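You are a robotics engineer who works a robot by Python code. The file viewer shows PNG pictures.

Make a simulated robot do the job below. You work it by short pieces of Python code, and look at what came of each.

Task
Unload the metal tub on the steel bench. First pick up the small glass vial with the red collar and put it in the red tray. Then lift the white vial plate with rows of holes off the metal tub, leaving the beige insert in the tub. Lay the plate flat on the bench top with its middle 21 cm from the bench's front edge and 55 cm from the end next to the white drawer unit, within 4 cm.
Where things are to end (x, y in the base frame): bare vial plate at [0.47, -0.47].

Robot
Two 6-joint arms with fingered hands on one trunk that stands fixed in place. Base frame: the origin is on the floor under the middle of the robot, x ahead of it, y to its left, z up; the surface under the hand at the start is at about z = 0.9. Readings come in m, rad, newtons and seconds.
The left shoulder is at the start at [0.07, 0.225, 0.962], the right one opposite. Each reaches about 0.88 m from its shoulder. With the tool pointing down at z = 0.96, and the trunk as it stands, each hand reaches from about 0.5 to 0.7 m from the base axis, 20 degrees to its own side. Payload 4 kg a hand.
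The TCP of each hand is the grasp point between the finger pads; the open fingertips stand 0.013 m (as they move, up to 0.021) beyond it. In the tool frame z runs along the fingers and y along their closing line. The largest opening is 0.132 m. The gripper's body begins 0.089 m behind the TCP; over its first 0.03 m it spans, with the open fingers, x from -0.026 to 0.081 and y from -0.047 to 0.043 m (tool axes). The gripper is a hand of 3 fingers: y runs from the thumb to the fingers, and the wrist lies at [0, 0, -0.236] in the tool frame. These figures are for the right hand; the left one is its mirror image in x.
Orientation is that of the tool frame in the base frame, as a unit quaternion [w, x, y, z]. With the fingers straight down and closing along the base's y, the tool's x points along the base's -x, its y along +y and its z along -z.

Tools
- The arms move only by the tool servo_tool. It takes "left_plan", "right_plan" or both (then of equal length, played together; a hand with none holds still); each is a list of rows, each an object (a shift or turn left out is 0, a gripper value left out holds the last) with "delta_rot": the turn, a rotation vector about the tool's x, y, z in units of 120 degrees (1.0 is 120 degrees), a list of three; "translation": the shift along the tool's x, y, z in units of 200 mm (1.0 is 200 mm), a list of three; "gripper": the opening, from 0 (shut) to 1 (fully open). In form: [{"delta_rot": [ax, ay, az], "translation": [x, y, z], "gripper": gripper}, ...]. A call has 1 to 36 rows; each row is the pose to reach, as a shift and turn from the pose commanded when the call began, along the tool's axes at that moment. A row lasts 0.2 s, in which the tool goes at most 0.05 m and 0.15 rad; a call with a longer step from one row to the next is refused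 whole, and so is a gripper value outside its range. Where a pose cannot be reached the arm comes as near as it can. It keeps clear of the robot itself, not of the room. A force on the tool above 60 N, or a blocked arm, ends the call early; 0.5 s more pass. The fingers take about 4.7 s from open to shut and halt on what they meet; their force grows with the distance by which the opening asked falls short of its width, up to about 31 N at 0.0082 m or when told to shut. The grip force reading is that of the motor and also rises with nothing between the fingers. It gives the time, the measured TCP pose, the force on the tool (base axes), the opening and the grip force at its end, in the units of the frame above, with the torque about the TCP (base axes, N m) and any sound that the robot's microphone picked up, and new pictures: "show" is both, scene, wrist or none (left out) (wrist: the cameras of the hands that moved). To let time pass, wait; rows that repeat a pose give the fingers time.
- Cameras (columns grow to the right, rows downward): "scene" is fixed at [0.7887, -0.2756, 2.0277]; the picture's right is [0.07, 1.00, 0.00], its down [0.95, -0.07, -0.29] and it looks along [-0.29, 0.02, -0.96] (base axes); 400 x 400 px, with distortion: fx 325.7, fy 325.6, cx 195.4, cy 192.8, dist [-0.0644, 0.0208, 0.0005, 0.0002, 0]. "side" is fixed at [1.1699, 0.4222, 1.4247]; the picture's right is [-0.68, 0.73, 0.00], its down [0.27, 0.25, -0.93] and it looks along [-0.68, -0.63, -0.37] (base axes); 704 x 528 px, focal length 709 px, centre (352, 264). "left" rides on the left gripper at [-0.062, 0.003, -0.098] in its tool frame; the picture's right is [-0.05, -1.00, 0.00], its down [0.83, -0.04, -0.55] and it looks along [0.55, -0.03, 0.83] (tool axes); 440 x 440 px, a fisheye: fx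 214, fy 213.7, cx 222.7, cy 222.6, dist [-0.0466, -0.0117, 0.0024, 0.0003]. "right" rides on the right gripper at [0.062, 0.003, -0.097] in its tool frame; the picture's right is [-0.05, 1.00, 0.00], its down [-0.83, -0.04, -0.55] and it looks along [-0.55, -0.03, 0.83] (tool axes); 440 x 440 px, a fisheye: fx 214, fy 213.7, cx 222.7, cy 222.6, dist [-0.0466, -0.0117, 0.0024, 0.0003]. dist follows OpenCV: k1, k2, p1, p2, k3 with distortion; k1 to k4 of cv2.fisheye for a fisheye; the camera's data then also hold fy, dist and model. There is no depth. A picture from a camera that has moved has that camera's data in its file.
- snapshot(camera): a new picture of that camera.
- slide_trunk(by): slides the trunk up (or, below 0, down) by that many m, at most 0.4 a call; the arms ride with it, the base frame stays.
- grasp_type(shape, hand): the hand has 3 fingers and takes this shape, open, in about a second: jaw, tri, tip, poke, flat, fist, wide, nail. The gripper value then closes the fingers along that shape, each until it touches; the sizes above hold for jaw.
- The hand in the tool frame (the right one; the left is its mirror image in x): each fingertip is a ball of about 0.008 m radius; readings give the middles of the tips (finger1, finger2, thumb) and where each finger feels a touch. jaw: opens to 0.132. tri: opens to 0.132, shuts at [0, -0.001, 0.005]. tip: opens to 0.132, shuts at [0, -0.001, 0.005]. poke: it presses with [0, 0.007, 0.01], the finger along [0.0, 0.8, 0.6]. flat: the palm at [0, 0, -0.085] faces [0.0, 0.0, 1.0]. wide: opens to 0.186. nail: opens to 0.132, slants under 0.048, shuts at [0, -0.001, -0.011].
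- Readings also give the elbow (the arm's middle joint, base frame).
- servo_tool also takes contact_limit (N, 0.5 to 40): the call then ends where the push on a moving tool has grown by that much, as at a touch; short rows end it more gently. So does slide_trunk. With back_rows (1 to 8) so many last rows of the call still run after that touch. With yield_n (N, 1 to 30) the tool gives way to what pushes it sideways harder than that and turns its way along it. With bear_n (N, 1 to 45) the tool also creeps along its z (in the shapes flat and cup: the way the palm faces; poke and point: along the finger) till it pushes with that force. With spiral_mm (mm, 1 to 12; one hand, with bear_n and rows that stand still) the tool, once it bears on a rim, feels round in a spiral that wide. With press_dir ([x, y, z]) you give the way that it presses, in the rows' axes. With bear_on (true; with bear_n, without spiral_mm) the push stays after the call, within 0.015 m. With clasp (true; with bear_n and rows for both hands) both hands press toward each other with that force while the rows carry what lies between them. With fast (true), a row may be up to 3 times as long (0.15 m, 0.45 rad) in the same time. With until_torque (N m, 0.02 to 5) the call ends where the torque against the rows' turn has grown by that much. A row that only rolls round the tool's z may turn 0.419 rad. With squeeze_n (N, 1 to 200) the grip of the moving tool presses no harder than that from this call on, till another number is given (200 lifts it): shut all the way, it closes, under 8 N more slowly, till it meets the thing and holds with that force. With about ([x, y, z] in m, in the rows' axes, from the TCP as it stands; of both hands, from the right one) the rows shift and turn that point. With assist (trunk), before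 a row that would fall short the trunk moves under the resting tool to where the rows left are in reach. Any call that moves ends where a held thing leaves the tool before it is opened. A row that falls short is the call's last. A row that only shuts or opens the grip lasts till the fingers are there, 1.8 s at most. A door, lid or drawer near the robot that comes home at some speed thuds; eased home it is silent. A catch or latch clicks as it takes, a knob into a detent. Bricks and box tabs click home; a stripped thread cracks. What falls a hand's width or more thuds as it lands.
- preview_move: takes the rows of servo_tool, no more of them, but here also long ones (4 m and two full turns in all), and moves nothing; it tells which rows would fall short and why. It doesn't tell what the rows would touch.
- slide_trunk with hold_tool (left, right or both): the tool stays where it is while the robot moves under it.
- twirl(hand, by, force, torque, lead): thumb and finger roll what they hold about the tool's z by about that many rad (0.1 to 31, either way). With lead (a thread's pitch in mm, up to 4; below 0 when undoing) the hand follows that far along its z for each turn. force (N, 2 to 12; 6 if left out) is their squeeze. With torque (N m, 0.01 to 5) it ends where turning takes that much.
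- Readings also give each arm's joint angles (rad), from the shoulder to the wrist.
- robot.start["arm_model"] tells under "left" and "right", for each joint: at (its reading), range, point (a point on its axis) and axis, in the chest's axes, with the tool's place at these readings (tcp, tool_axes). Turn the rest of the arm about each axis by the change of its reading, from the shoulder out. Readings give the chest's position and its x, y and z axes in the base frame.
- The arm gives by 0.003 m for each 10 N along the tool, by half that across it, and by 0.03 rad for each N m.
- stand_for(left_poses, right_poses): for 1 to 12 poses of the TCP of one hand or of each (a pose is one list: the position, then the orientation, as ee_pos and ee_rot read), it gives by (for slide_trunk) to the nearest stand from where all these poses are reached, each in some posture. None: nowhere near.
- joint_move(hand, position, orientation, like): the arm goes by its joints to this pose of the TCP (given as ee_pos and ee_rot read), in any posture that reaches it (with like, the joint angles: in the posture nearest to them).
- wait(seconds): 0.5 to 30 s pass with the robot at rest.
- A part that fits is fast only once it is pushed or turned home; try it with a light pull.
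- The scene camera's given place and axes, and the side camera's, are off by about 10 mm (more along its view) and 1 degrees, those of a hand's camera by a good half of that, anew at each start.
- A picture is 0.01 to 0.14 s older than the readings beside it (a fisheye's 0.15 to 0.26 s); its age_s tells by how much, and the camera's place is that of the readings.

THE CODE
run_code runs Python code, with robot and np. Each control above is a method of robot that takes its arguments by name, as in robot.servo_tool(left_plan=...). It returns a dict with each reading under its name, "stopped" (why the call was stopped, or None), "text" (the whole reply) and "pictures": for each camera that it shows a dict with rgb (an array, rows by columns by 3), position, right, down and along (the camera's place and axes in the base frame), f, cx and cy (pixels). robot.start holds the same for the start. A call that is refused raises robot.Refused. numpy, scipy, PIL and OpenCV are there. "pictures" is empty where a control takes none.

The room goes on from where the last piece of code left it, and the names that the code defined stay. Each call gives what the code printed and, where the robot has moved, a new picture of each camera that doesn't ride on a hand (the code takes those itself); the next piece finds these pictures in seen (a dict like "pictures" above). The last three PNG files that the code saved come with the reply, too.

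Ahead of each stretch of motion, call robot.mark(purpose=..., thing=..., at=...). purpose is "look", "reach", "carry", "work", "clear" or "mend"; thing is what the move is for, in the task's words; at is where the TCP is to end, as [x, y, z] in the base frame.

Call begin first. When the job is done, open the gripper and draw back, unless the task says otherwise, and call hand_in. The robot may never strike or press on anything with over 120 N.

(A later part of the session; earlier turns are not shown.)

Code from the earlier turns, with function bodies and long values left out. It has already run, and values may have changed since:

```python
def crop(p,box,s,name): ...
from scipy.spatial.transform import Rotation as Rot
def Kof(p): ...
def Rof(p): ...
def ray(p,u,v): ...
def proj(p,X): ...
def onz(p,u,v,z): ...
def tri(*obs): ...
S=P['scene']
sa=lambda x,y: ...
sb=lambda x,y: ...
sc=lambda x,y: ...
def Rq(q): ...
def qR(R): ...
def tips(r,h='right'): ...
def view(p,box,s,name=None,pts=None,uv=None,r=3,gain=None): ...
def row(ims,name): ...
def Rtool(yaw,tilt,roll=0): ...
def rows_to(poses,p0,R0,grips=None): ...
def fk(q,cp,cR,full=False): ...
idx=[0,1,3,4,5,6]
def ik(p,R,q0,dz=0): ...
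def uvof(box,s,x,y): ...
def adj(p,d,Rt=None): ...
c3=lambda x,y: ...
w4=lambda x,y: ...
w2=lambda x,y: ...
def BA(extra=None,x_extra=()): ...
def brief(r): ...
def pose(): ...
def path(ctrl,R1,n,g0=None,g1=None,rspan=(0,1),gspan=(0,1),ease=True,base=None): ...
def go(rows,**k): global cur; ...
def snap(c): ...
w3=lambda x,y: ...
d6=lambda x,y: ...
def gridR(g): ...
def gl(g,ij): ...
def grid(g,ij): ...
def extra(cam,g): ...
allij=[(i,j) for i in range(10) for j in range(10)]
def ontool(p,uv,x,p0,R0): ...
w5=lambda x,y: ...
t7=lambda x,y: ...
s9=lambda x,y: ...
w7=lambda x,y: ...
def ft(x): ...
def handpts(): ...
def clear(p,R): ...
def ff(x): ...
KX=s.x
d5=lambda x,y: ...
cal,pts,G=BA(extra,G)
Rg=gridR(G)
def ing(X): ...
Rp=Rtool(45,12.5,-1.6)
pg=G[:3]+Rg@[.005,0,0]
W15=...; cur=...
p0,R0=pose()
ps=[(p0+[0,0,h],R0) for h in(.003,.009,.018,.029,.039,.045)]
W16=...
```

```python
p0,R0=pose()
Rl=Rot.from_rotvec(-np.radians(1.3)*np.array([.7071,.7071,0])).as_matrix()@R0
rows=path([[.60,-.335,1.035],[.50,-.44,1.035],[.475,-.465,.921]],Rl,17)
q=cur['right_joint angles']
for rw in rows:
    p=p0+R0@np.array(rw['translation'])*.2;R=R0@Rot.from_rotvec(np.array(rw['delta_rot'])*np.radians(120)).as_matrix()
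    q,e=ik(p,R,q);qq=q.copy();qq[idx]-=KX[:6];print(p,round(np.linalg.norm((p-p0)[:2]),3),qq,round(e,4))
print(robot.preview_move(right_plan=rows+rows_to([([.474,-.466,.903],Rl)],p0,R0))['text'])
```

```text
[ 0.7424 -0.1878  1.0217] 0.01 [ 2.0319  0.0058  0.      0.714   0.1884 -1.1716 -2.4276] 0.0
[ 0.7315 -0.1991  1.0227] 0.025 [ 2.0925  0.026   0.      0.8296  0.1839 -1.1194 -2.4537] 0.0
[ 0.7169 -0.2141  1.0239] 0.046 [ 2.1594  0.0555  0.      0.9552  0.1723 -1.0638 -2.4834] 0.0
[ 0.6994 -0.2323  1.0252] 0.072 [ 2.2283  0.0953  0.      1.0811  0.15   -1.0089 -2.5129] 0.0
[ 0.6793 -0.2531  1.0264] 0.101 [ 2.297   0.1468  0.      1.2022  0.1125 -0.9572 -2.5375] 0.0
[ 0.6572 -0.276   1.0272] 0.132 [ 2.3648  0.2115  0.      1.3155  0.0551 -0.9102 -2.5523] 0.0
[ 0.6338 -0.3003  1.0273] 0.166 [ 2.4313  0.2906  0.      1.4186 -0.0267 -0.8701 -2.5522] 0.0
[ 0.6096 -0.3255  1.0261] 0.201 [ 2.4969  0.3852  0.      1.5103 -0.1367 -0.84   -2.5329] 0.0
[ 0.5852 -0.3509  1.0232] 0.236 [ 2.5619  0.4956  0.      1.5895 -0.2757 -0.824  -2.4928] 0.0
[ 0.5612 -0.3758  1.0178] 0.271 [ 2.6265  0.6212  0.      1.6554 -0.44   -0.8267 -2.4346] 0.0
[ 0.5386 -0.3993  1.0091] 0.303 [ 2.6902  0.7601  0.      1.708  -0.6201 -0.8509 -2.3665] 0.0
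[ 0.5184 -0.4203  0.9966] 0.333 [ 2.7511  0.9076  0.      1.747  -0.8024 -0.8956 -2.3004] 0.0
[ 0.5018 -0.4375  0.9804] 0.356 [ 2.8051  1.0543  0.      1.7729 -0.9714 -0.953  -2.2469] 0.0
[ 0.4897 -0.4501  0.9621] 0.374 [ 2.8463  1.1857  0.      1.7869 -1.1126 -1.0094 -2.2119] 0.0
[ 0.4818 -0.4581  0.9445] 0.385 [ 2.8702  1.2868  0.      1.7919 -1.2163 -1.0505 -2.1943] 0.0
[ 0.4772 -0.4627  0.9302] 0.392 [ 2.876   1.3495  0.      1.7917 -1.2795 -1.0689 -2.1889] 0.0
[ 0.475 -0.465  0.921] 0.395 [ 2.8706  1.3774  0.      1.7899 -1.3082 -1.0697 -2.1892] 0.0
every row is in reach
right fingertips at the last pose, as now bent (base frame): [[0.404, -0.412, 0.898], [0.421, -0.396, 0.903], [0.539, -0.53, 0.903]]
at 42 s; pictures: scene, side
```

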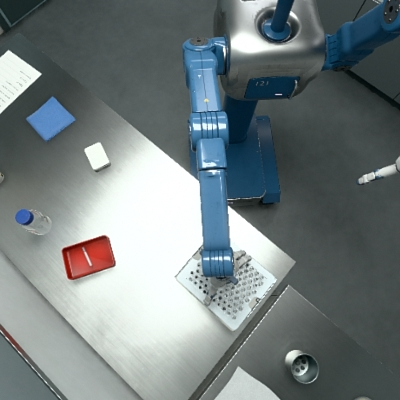

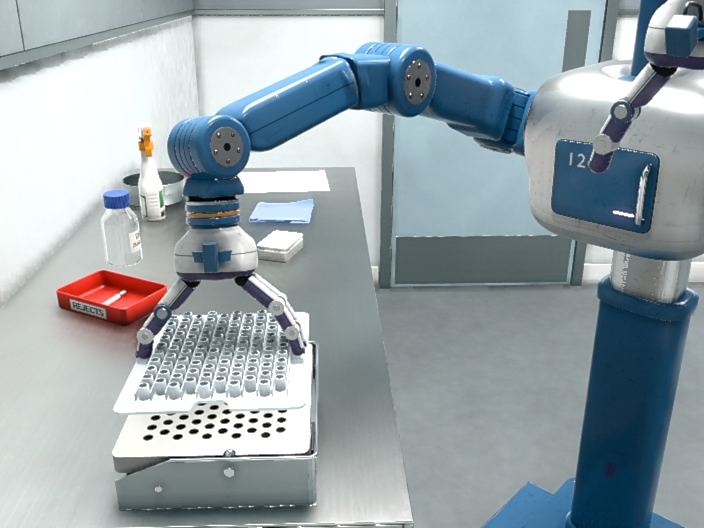

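```python
if go(path([[.60,-.335,1.035],[.50,-.44,1.035],[.475,-.465,.928]],Rl,17)):
  r17=cur;W17=snap('right');D17=snap('side')
  print(Rot.from_matrix(pose()[1]@Rl.T).as_rotvec())
  if cur['stopped'] is None and cur['right_width']>.16:
    p0,R0=pose()
    zs=[.922,.916,.912,.909,.907,.905,.903,.901]
    ps=[(np.array([np.interp(z,[.914,p0[2]],[.473,p0[0]]),np.interp(z,[.914,p0[2]],[-.466,p0[1]]),z]),R0) for z in zs]
    go(rows_to(ps,p0,R0),contact_limit=3)
  r18=cur;W18=snap('right');D18=snap('side')
  row([view(W16,(0,0,440,440),2),view(W18,(0,0,440,440),2)],'a.png');row([view(D17,(150,190,350,340),4,gain=1.5),view(D18,(150,190,350,340),4,gain=1.5)],'b.png')
```

```text
time: 46.1
right_ee_pos: [0.4763, -0.4632, 0.9219]
right_ee_rot: [0.099, -0.383, 0.917, 0.047]
right_force: [-1.0, -0.3, -0.9]
right_ft_torque: [0.01, 0.01, 0.02]
right_width: 0.1646
right_grip_force: 13.8
right_shape: wide
right_fingertips: [[0.0121, 0.0891, -0.0053], [-0.0118, 0.0881, -0.003], [0.0, -0.0912, -0.0056]]
right_touch: [[0.0127, 0.0809, -0.0102], [-0.0111, 0.0818, -0.0044], [-0.0002, -0.0823, -0.011]]
right_joint angles: [2.852, 1.349, 0.0, 1.785, -1.276, -1.045, -2.201]
right_elbow: [0.1211, -0.5387, 1.2584]
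right joints allow a turn about the tool's z of: [5.236, -0.698]
chest position: [0.0224, 0.0003, 1.1993]
stopped None
[0.0023 0.0014 0.0023]
time: 47.8
right_ee_pos: [0.4722, -0.4677, 0.9088]
right_ee_rot: [0.097, -0.383, 0.917, 0.051]
right_force: [-0.1, -0.3, -0.8]
right_ft_torque: [0.07, 0.05, 0.0]
right_width: 0.1638
right_grip_force: 13.7
right_shape: wide
right_fingertips: [[0.0118, 0.0885, -0.0044], [-0.0118, 0.0871, -0.0033], [-0.0003, -0.0916, -0.0072]]
right_touch: [[0.0121, 0.0812, -0.009], [-0.0107, 0.0807, -0.0046], [0.0004, -0.0847, -0.0115]]
right_joint angles: [2.815, 1.349, 0.0, 1.773, -1.269, -1.019, -2.218]
right_elbow: [0.1213, -0.5396, 1.2563]
right joints allow a turn about the tool's z of: [5.236, -0.698]
chest position: [0.0222, 0.0003, 1.1993]
stopped in row 6 (right hand): the force on the tool changed by as much as was asked; the commanded pose now lies on the row's line, as far along as the tool got
stopped stopped in row 6 (right hand): the force on the tool changed by as much as was asked; the commanded pose now lies on the row's line, as far along as the tool got
at 48 s; pictures: scene, side, a.png, b.png
```

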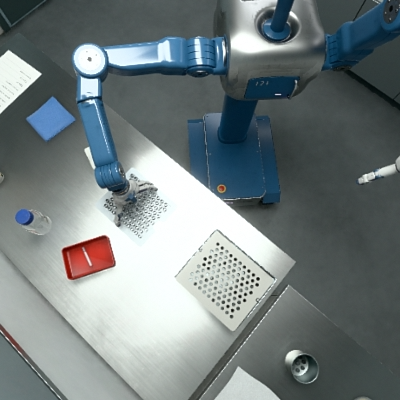

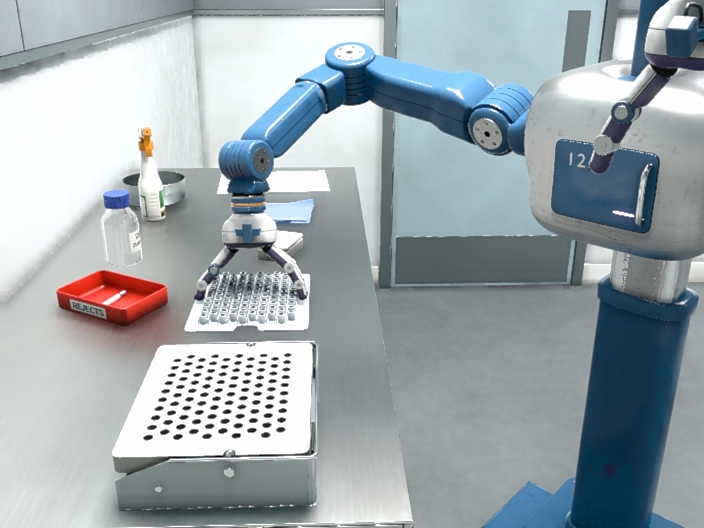

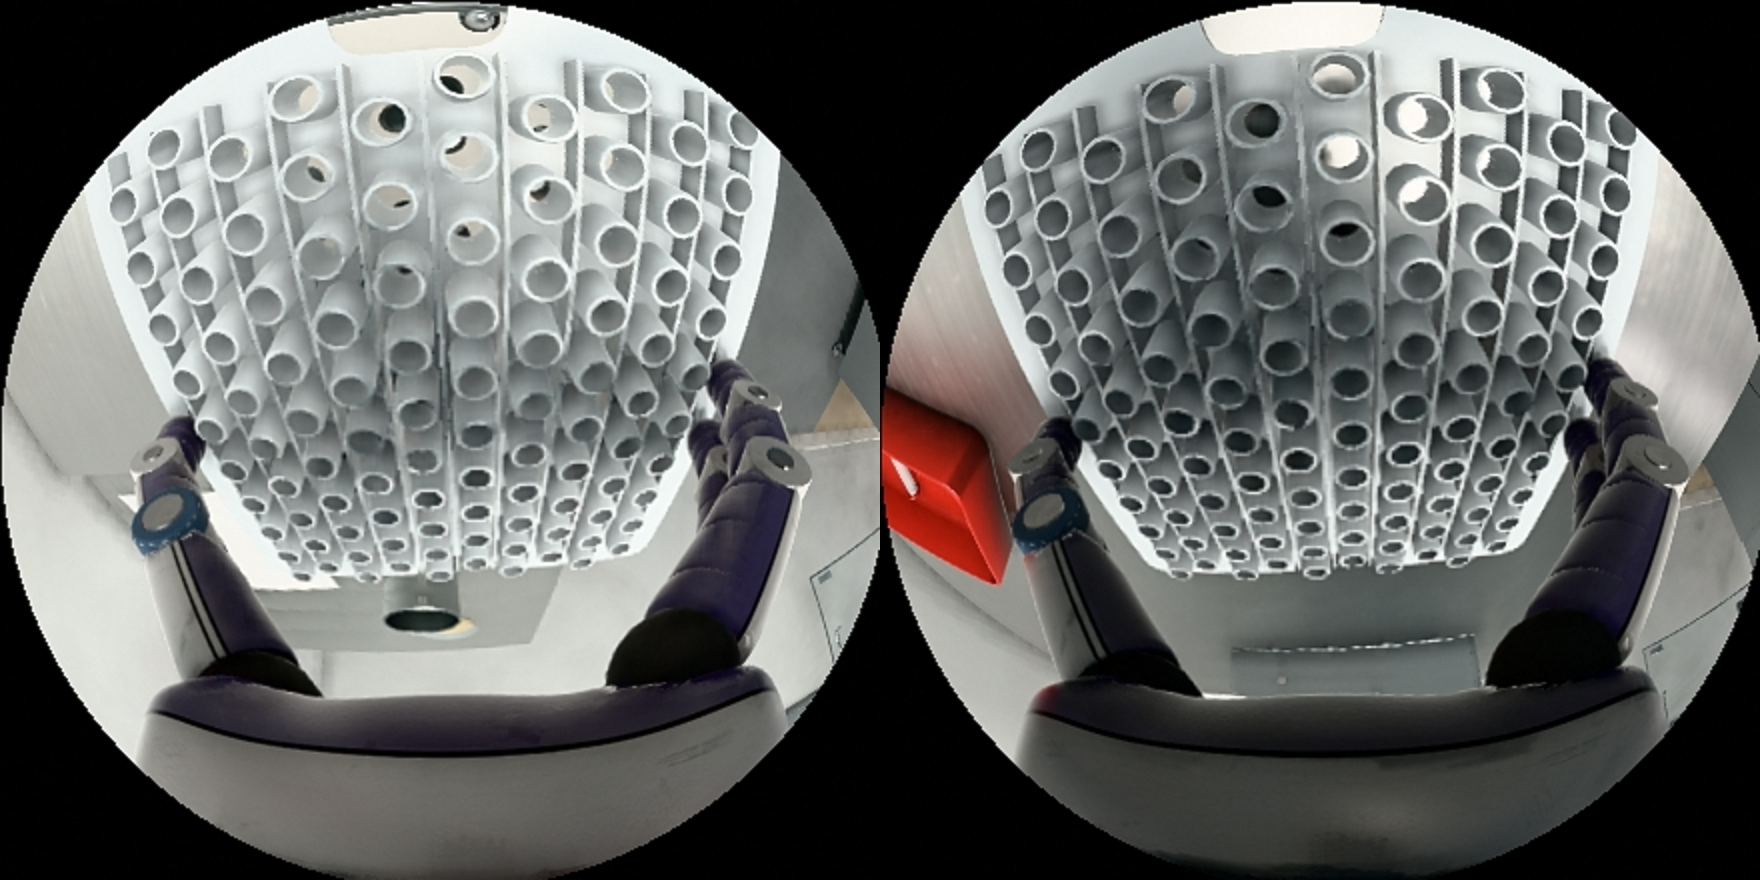

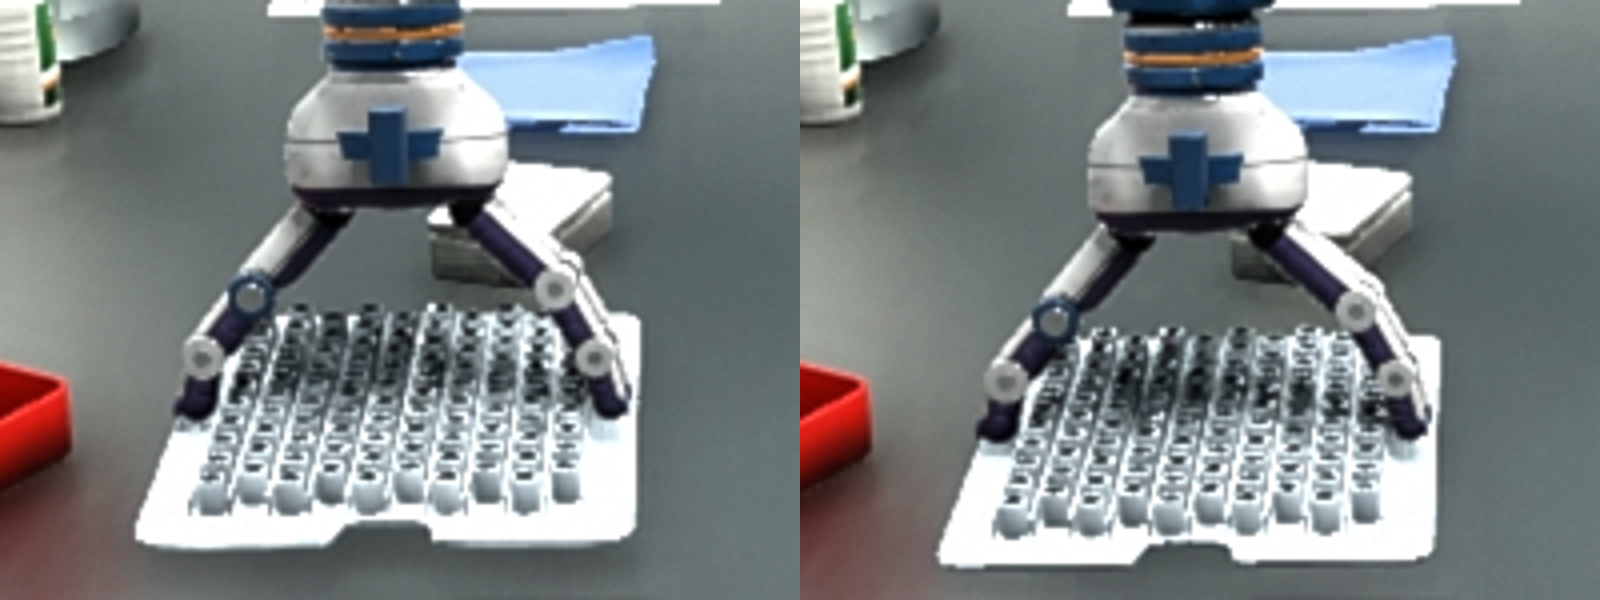

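```python
robot.mark(purpose='clear',thing='white vial plate with rows of holes',at=[0.53,-0.42,1.07])
p0,R0=pose()
rows=[{'gripper':.98}]*3+path([p0+[0,0,.07],[.53,-.42,1.07]],Rtool(45,4),8,g1=.98)
if go(rows):
  r19=cur;W19=snap('right');D19=snap('side');S19=snap('scene')
  G2=np.array([.47,-.47,.917,np.pi/4,0,0,G[6],G[7]]);mk=grid(G2,allij)
  view(adj(W19,cal['W']),(0,0,440,440),3,'a.png',pts=mk,r=2);view(adj(D19,cal['D']),(40,200,340,528),4,'b.png',pts=grid(G2,[(0,0),(9,0),(0,9),(9,9)]),gain=1.3)
  row([view(S,(0,30,330,400),2),view(S19,(0,30,330,400),2)],'c.png')
```

```text
time: 51.1
right_ee_pos: [0.5284, -0.418, 1.0717]
right_ee_rot: [0.042, -0.381, 0.924, 0.007]
right_force: [-0.4, -0.5, 0.3]
right_ft_torque: [0.02, -0.03, 0.03]
right_width: 0.1828
right_grip_force: 0.1
right_shape: wide
right_fingertips: [[0.0118, 0.1001, -0.0107], [-0.0118, 0.0996, -0.0109], [-0.0003, -0.1007, -0.0149]]
right_joint angles: [2.786, 0.677, 0.0, 1.653, -0.651, -1.059, -2.32]
right_elbow: [0.1868, -0.4257, 1.4254]
right joints allow a turn about the tool's z of: [5.236, -0.524]
chest position: [0.0226, 0.0005, 1.1993]
stopped None
at 51 s; pictures: scene, side, a.png, b.png, c.png
```

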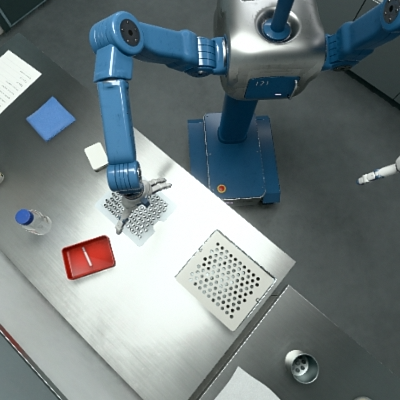

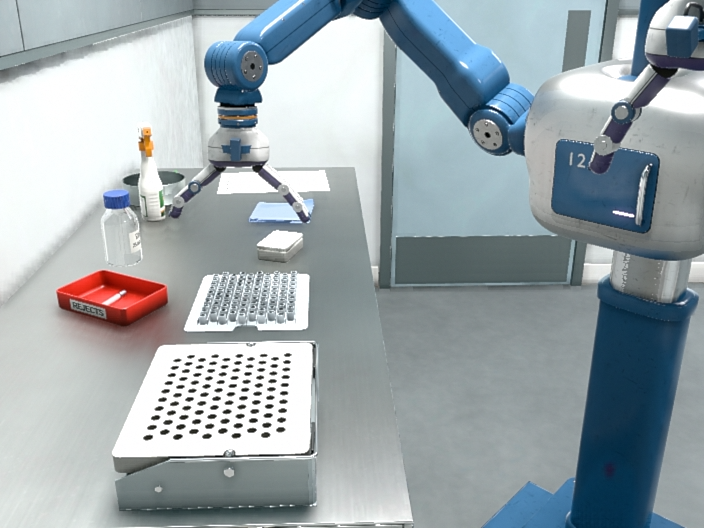

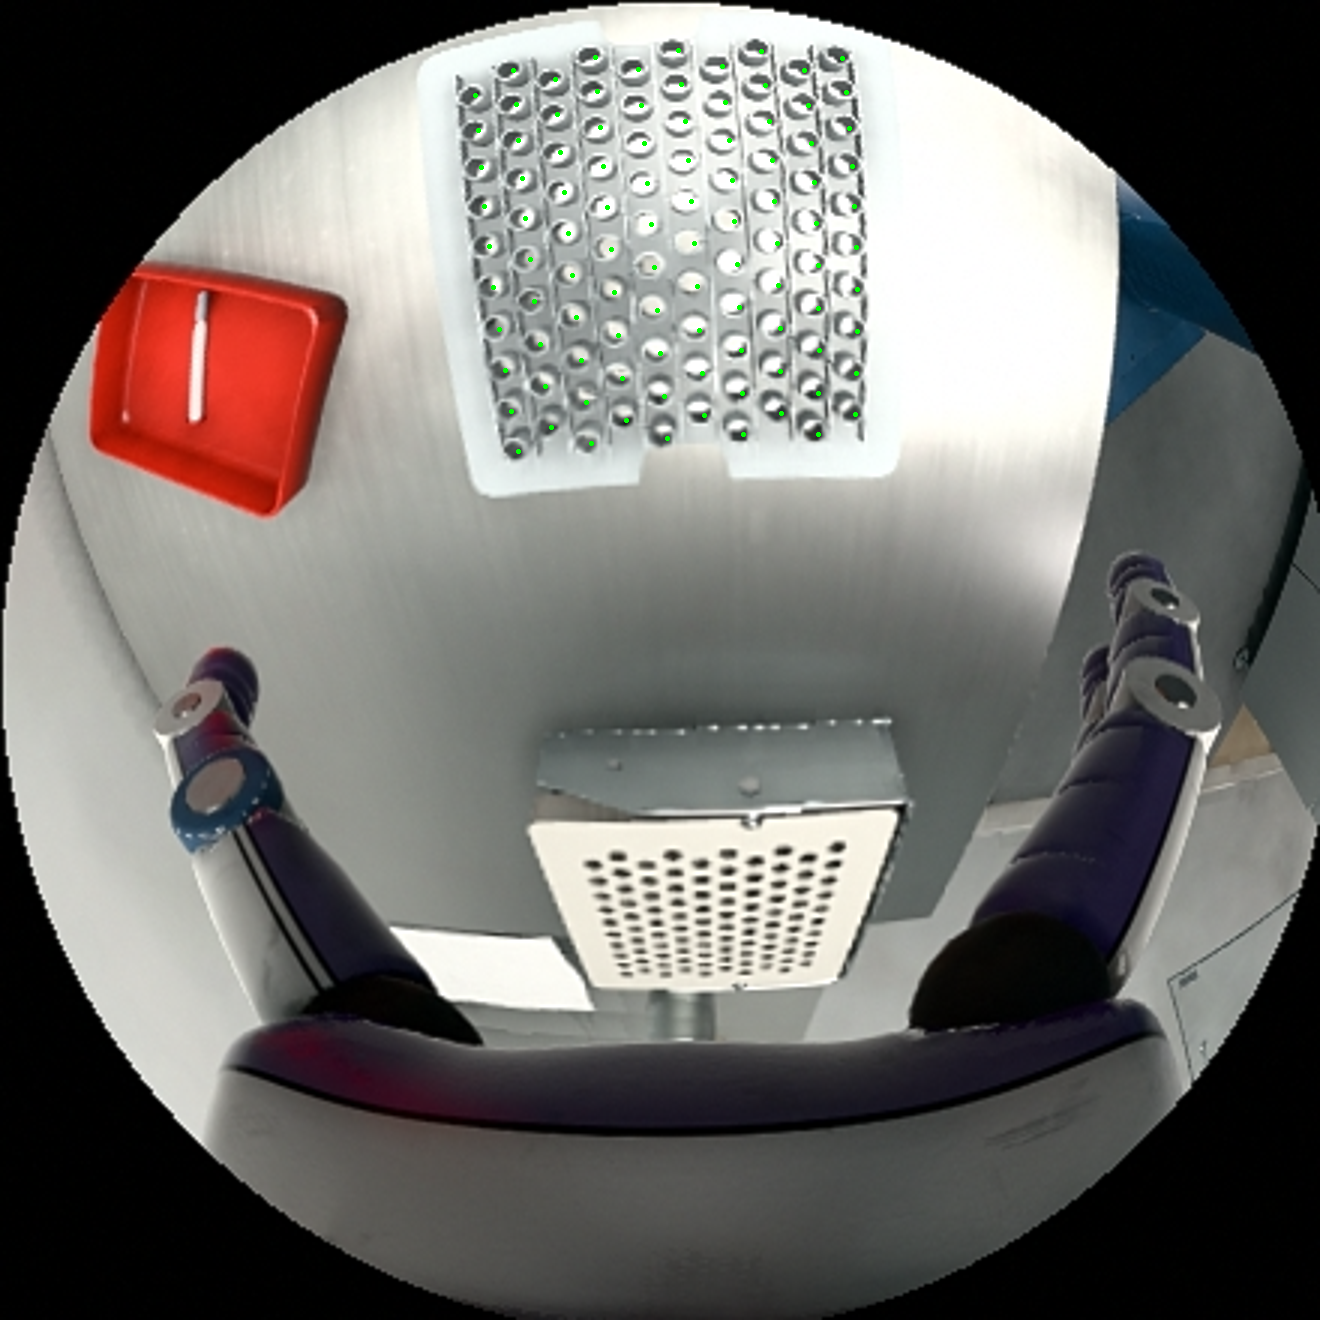

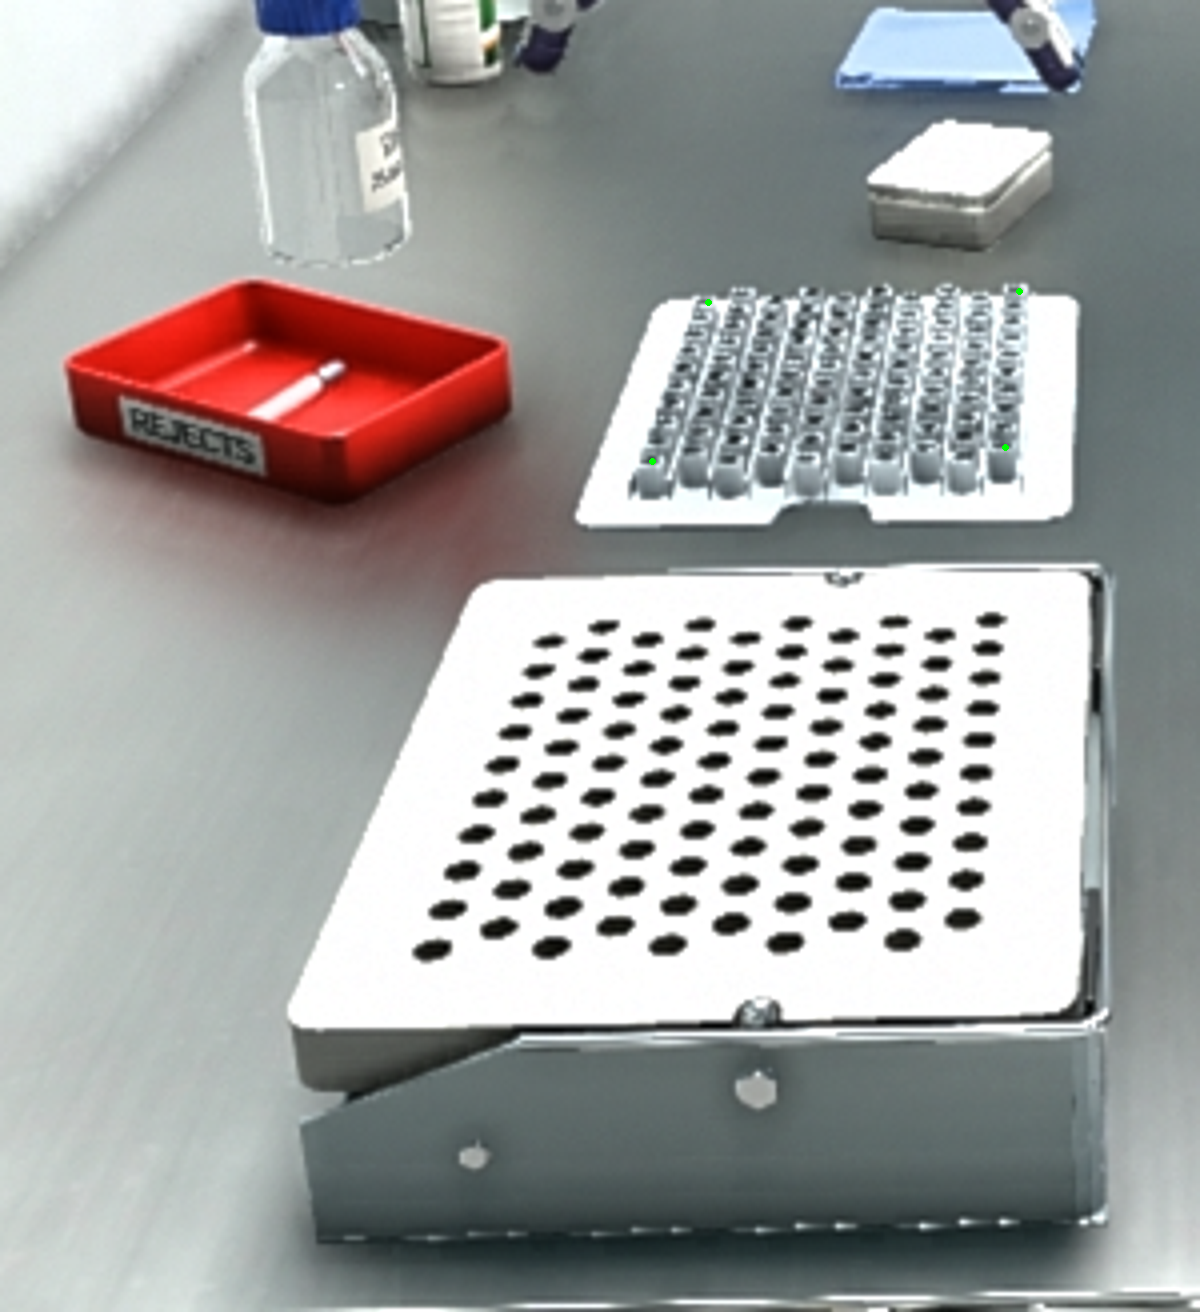

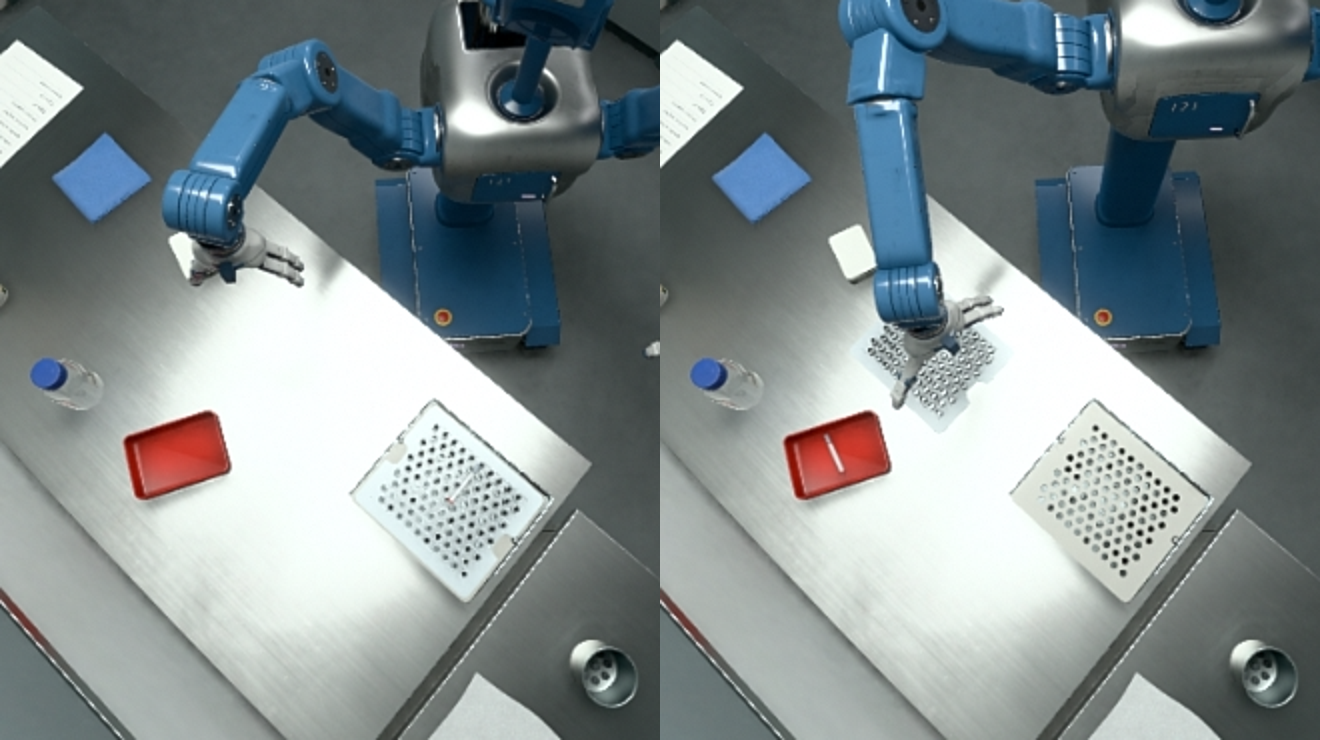

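Request:
hand_in()

```text
Handed in.
```

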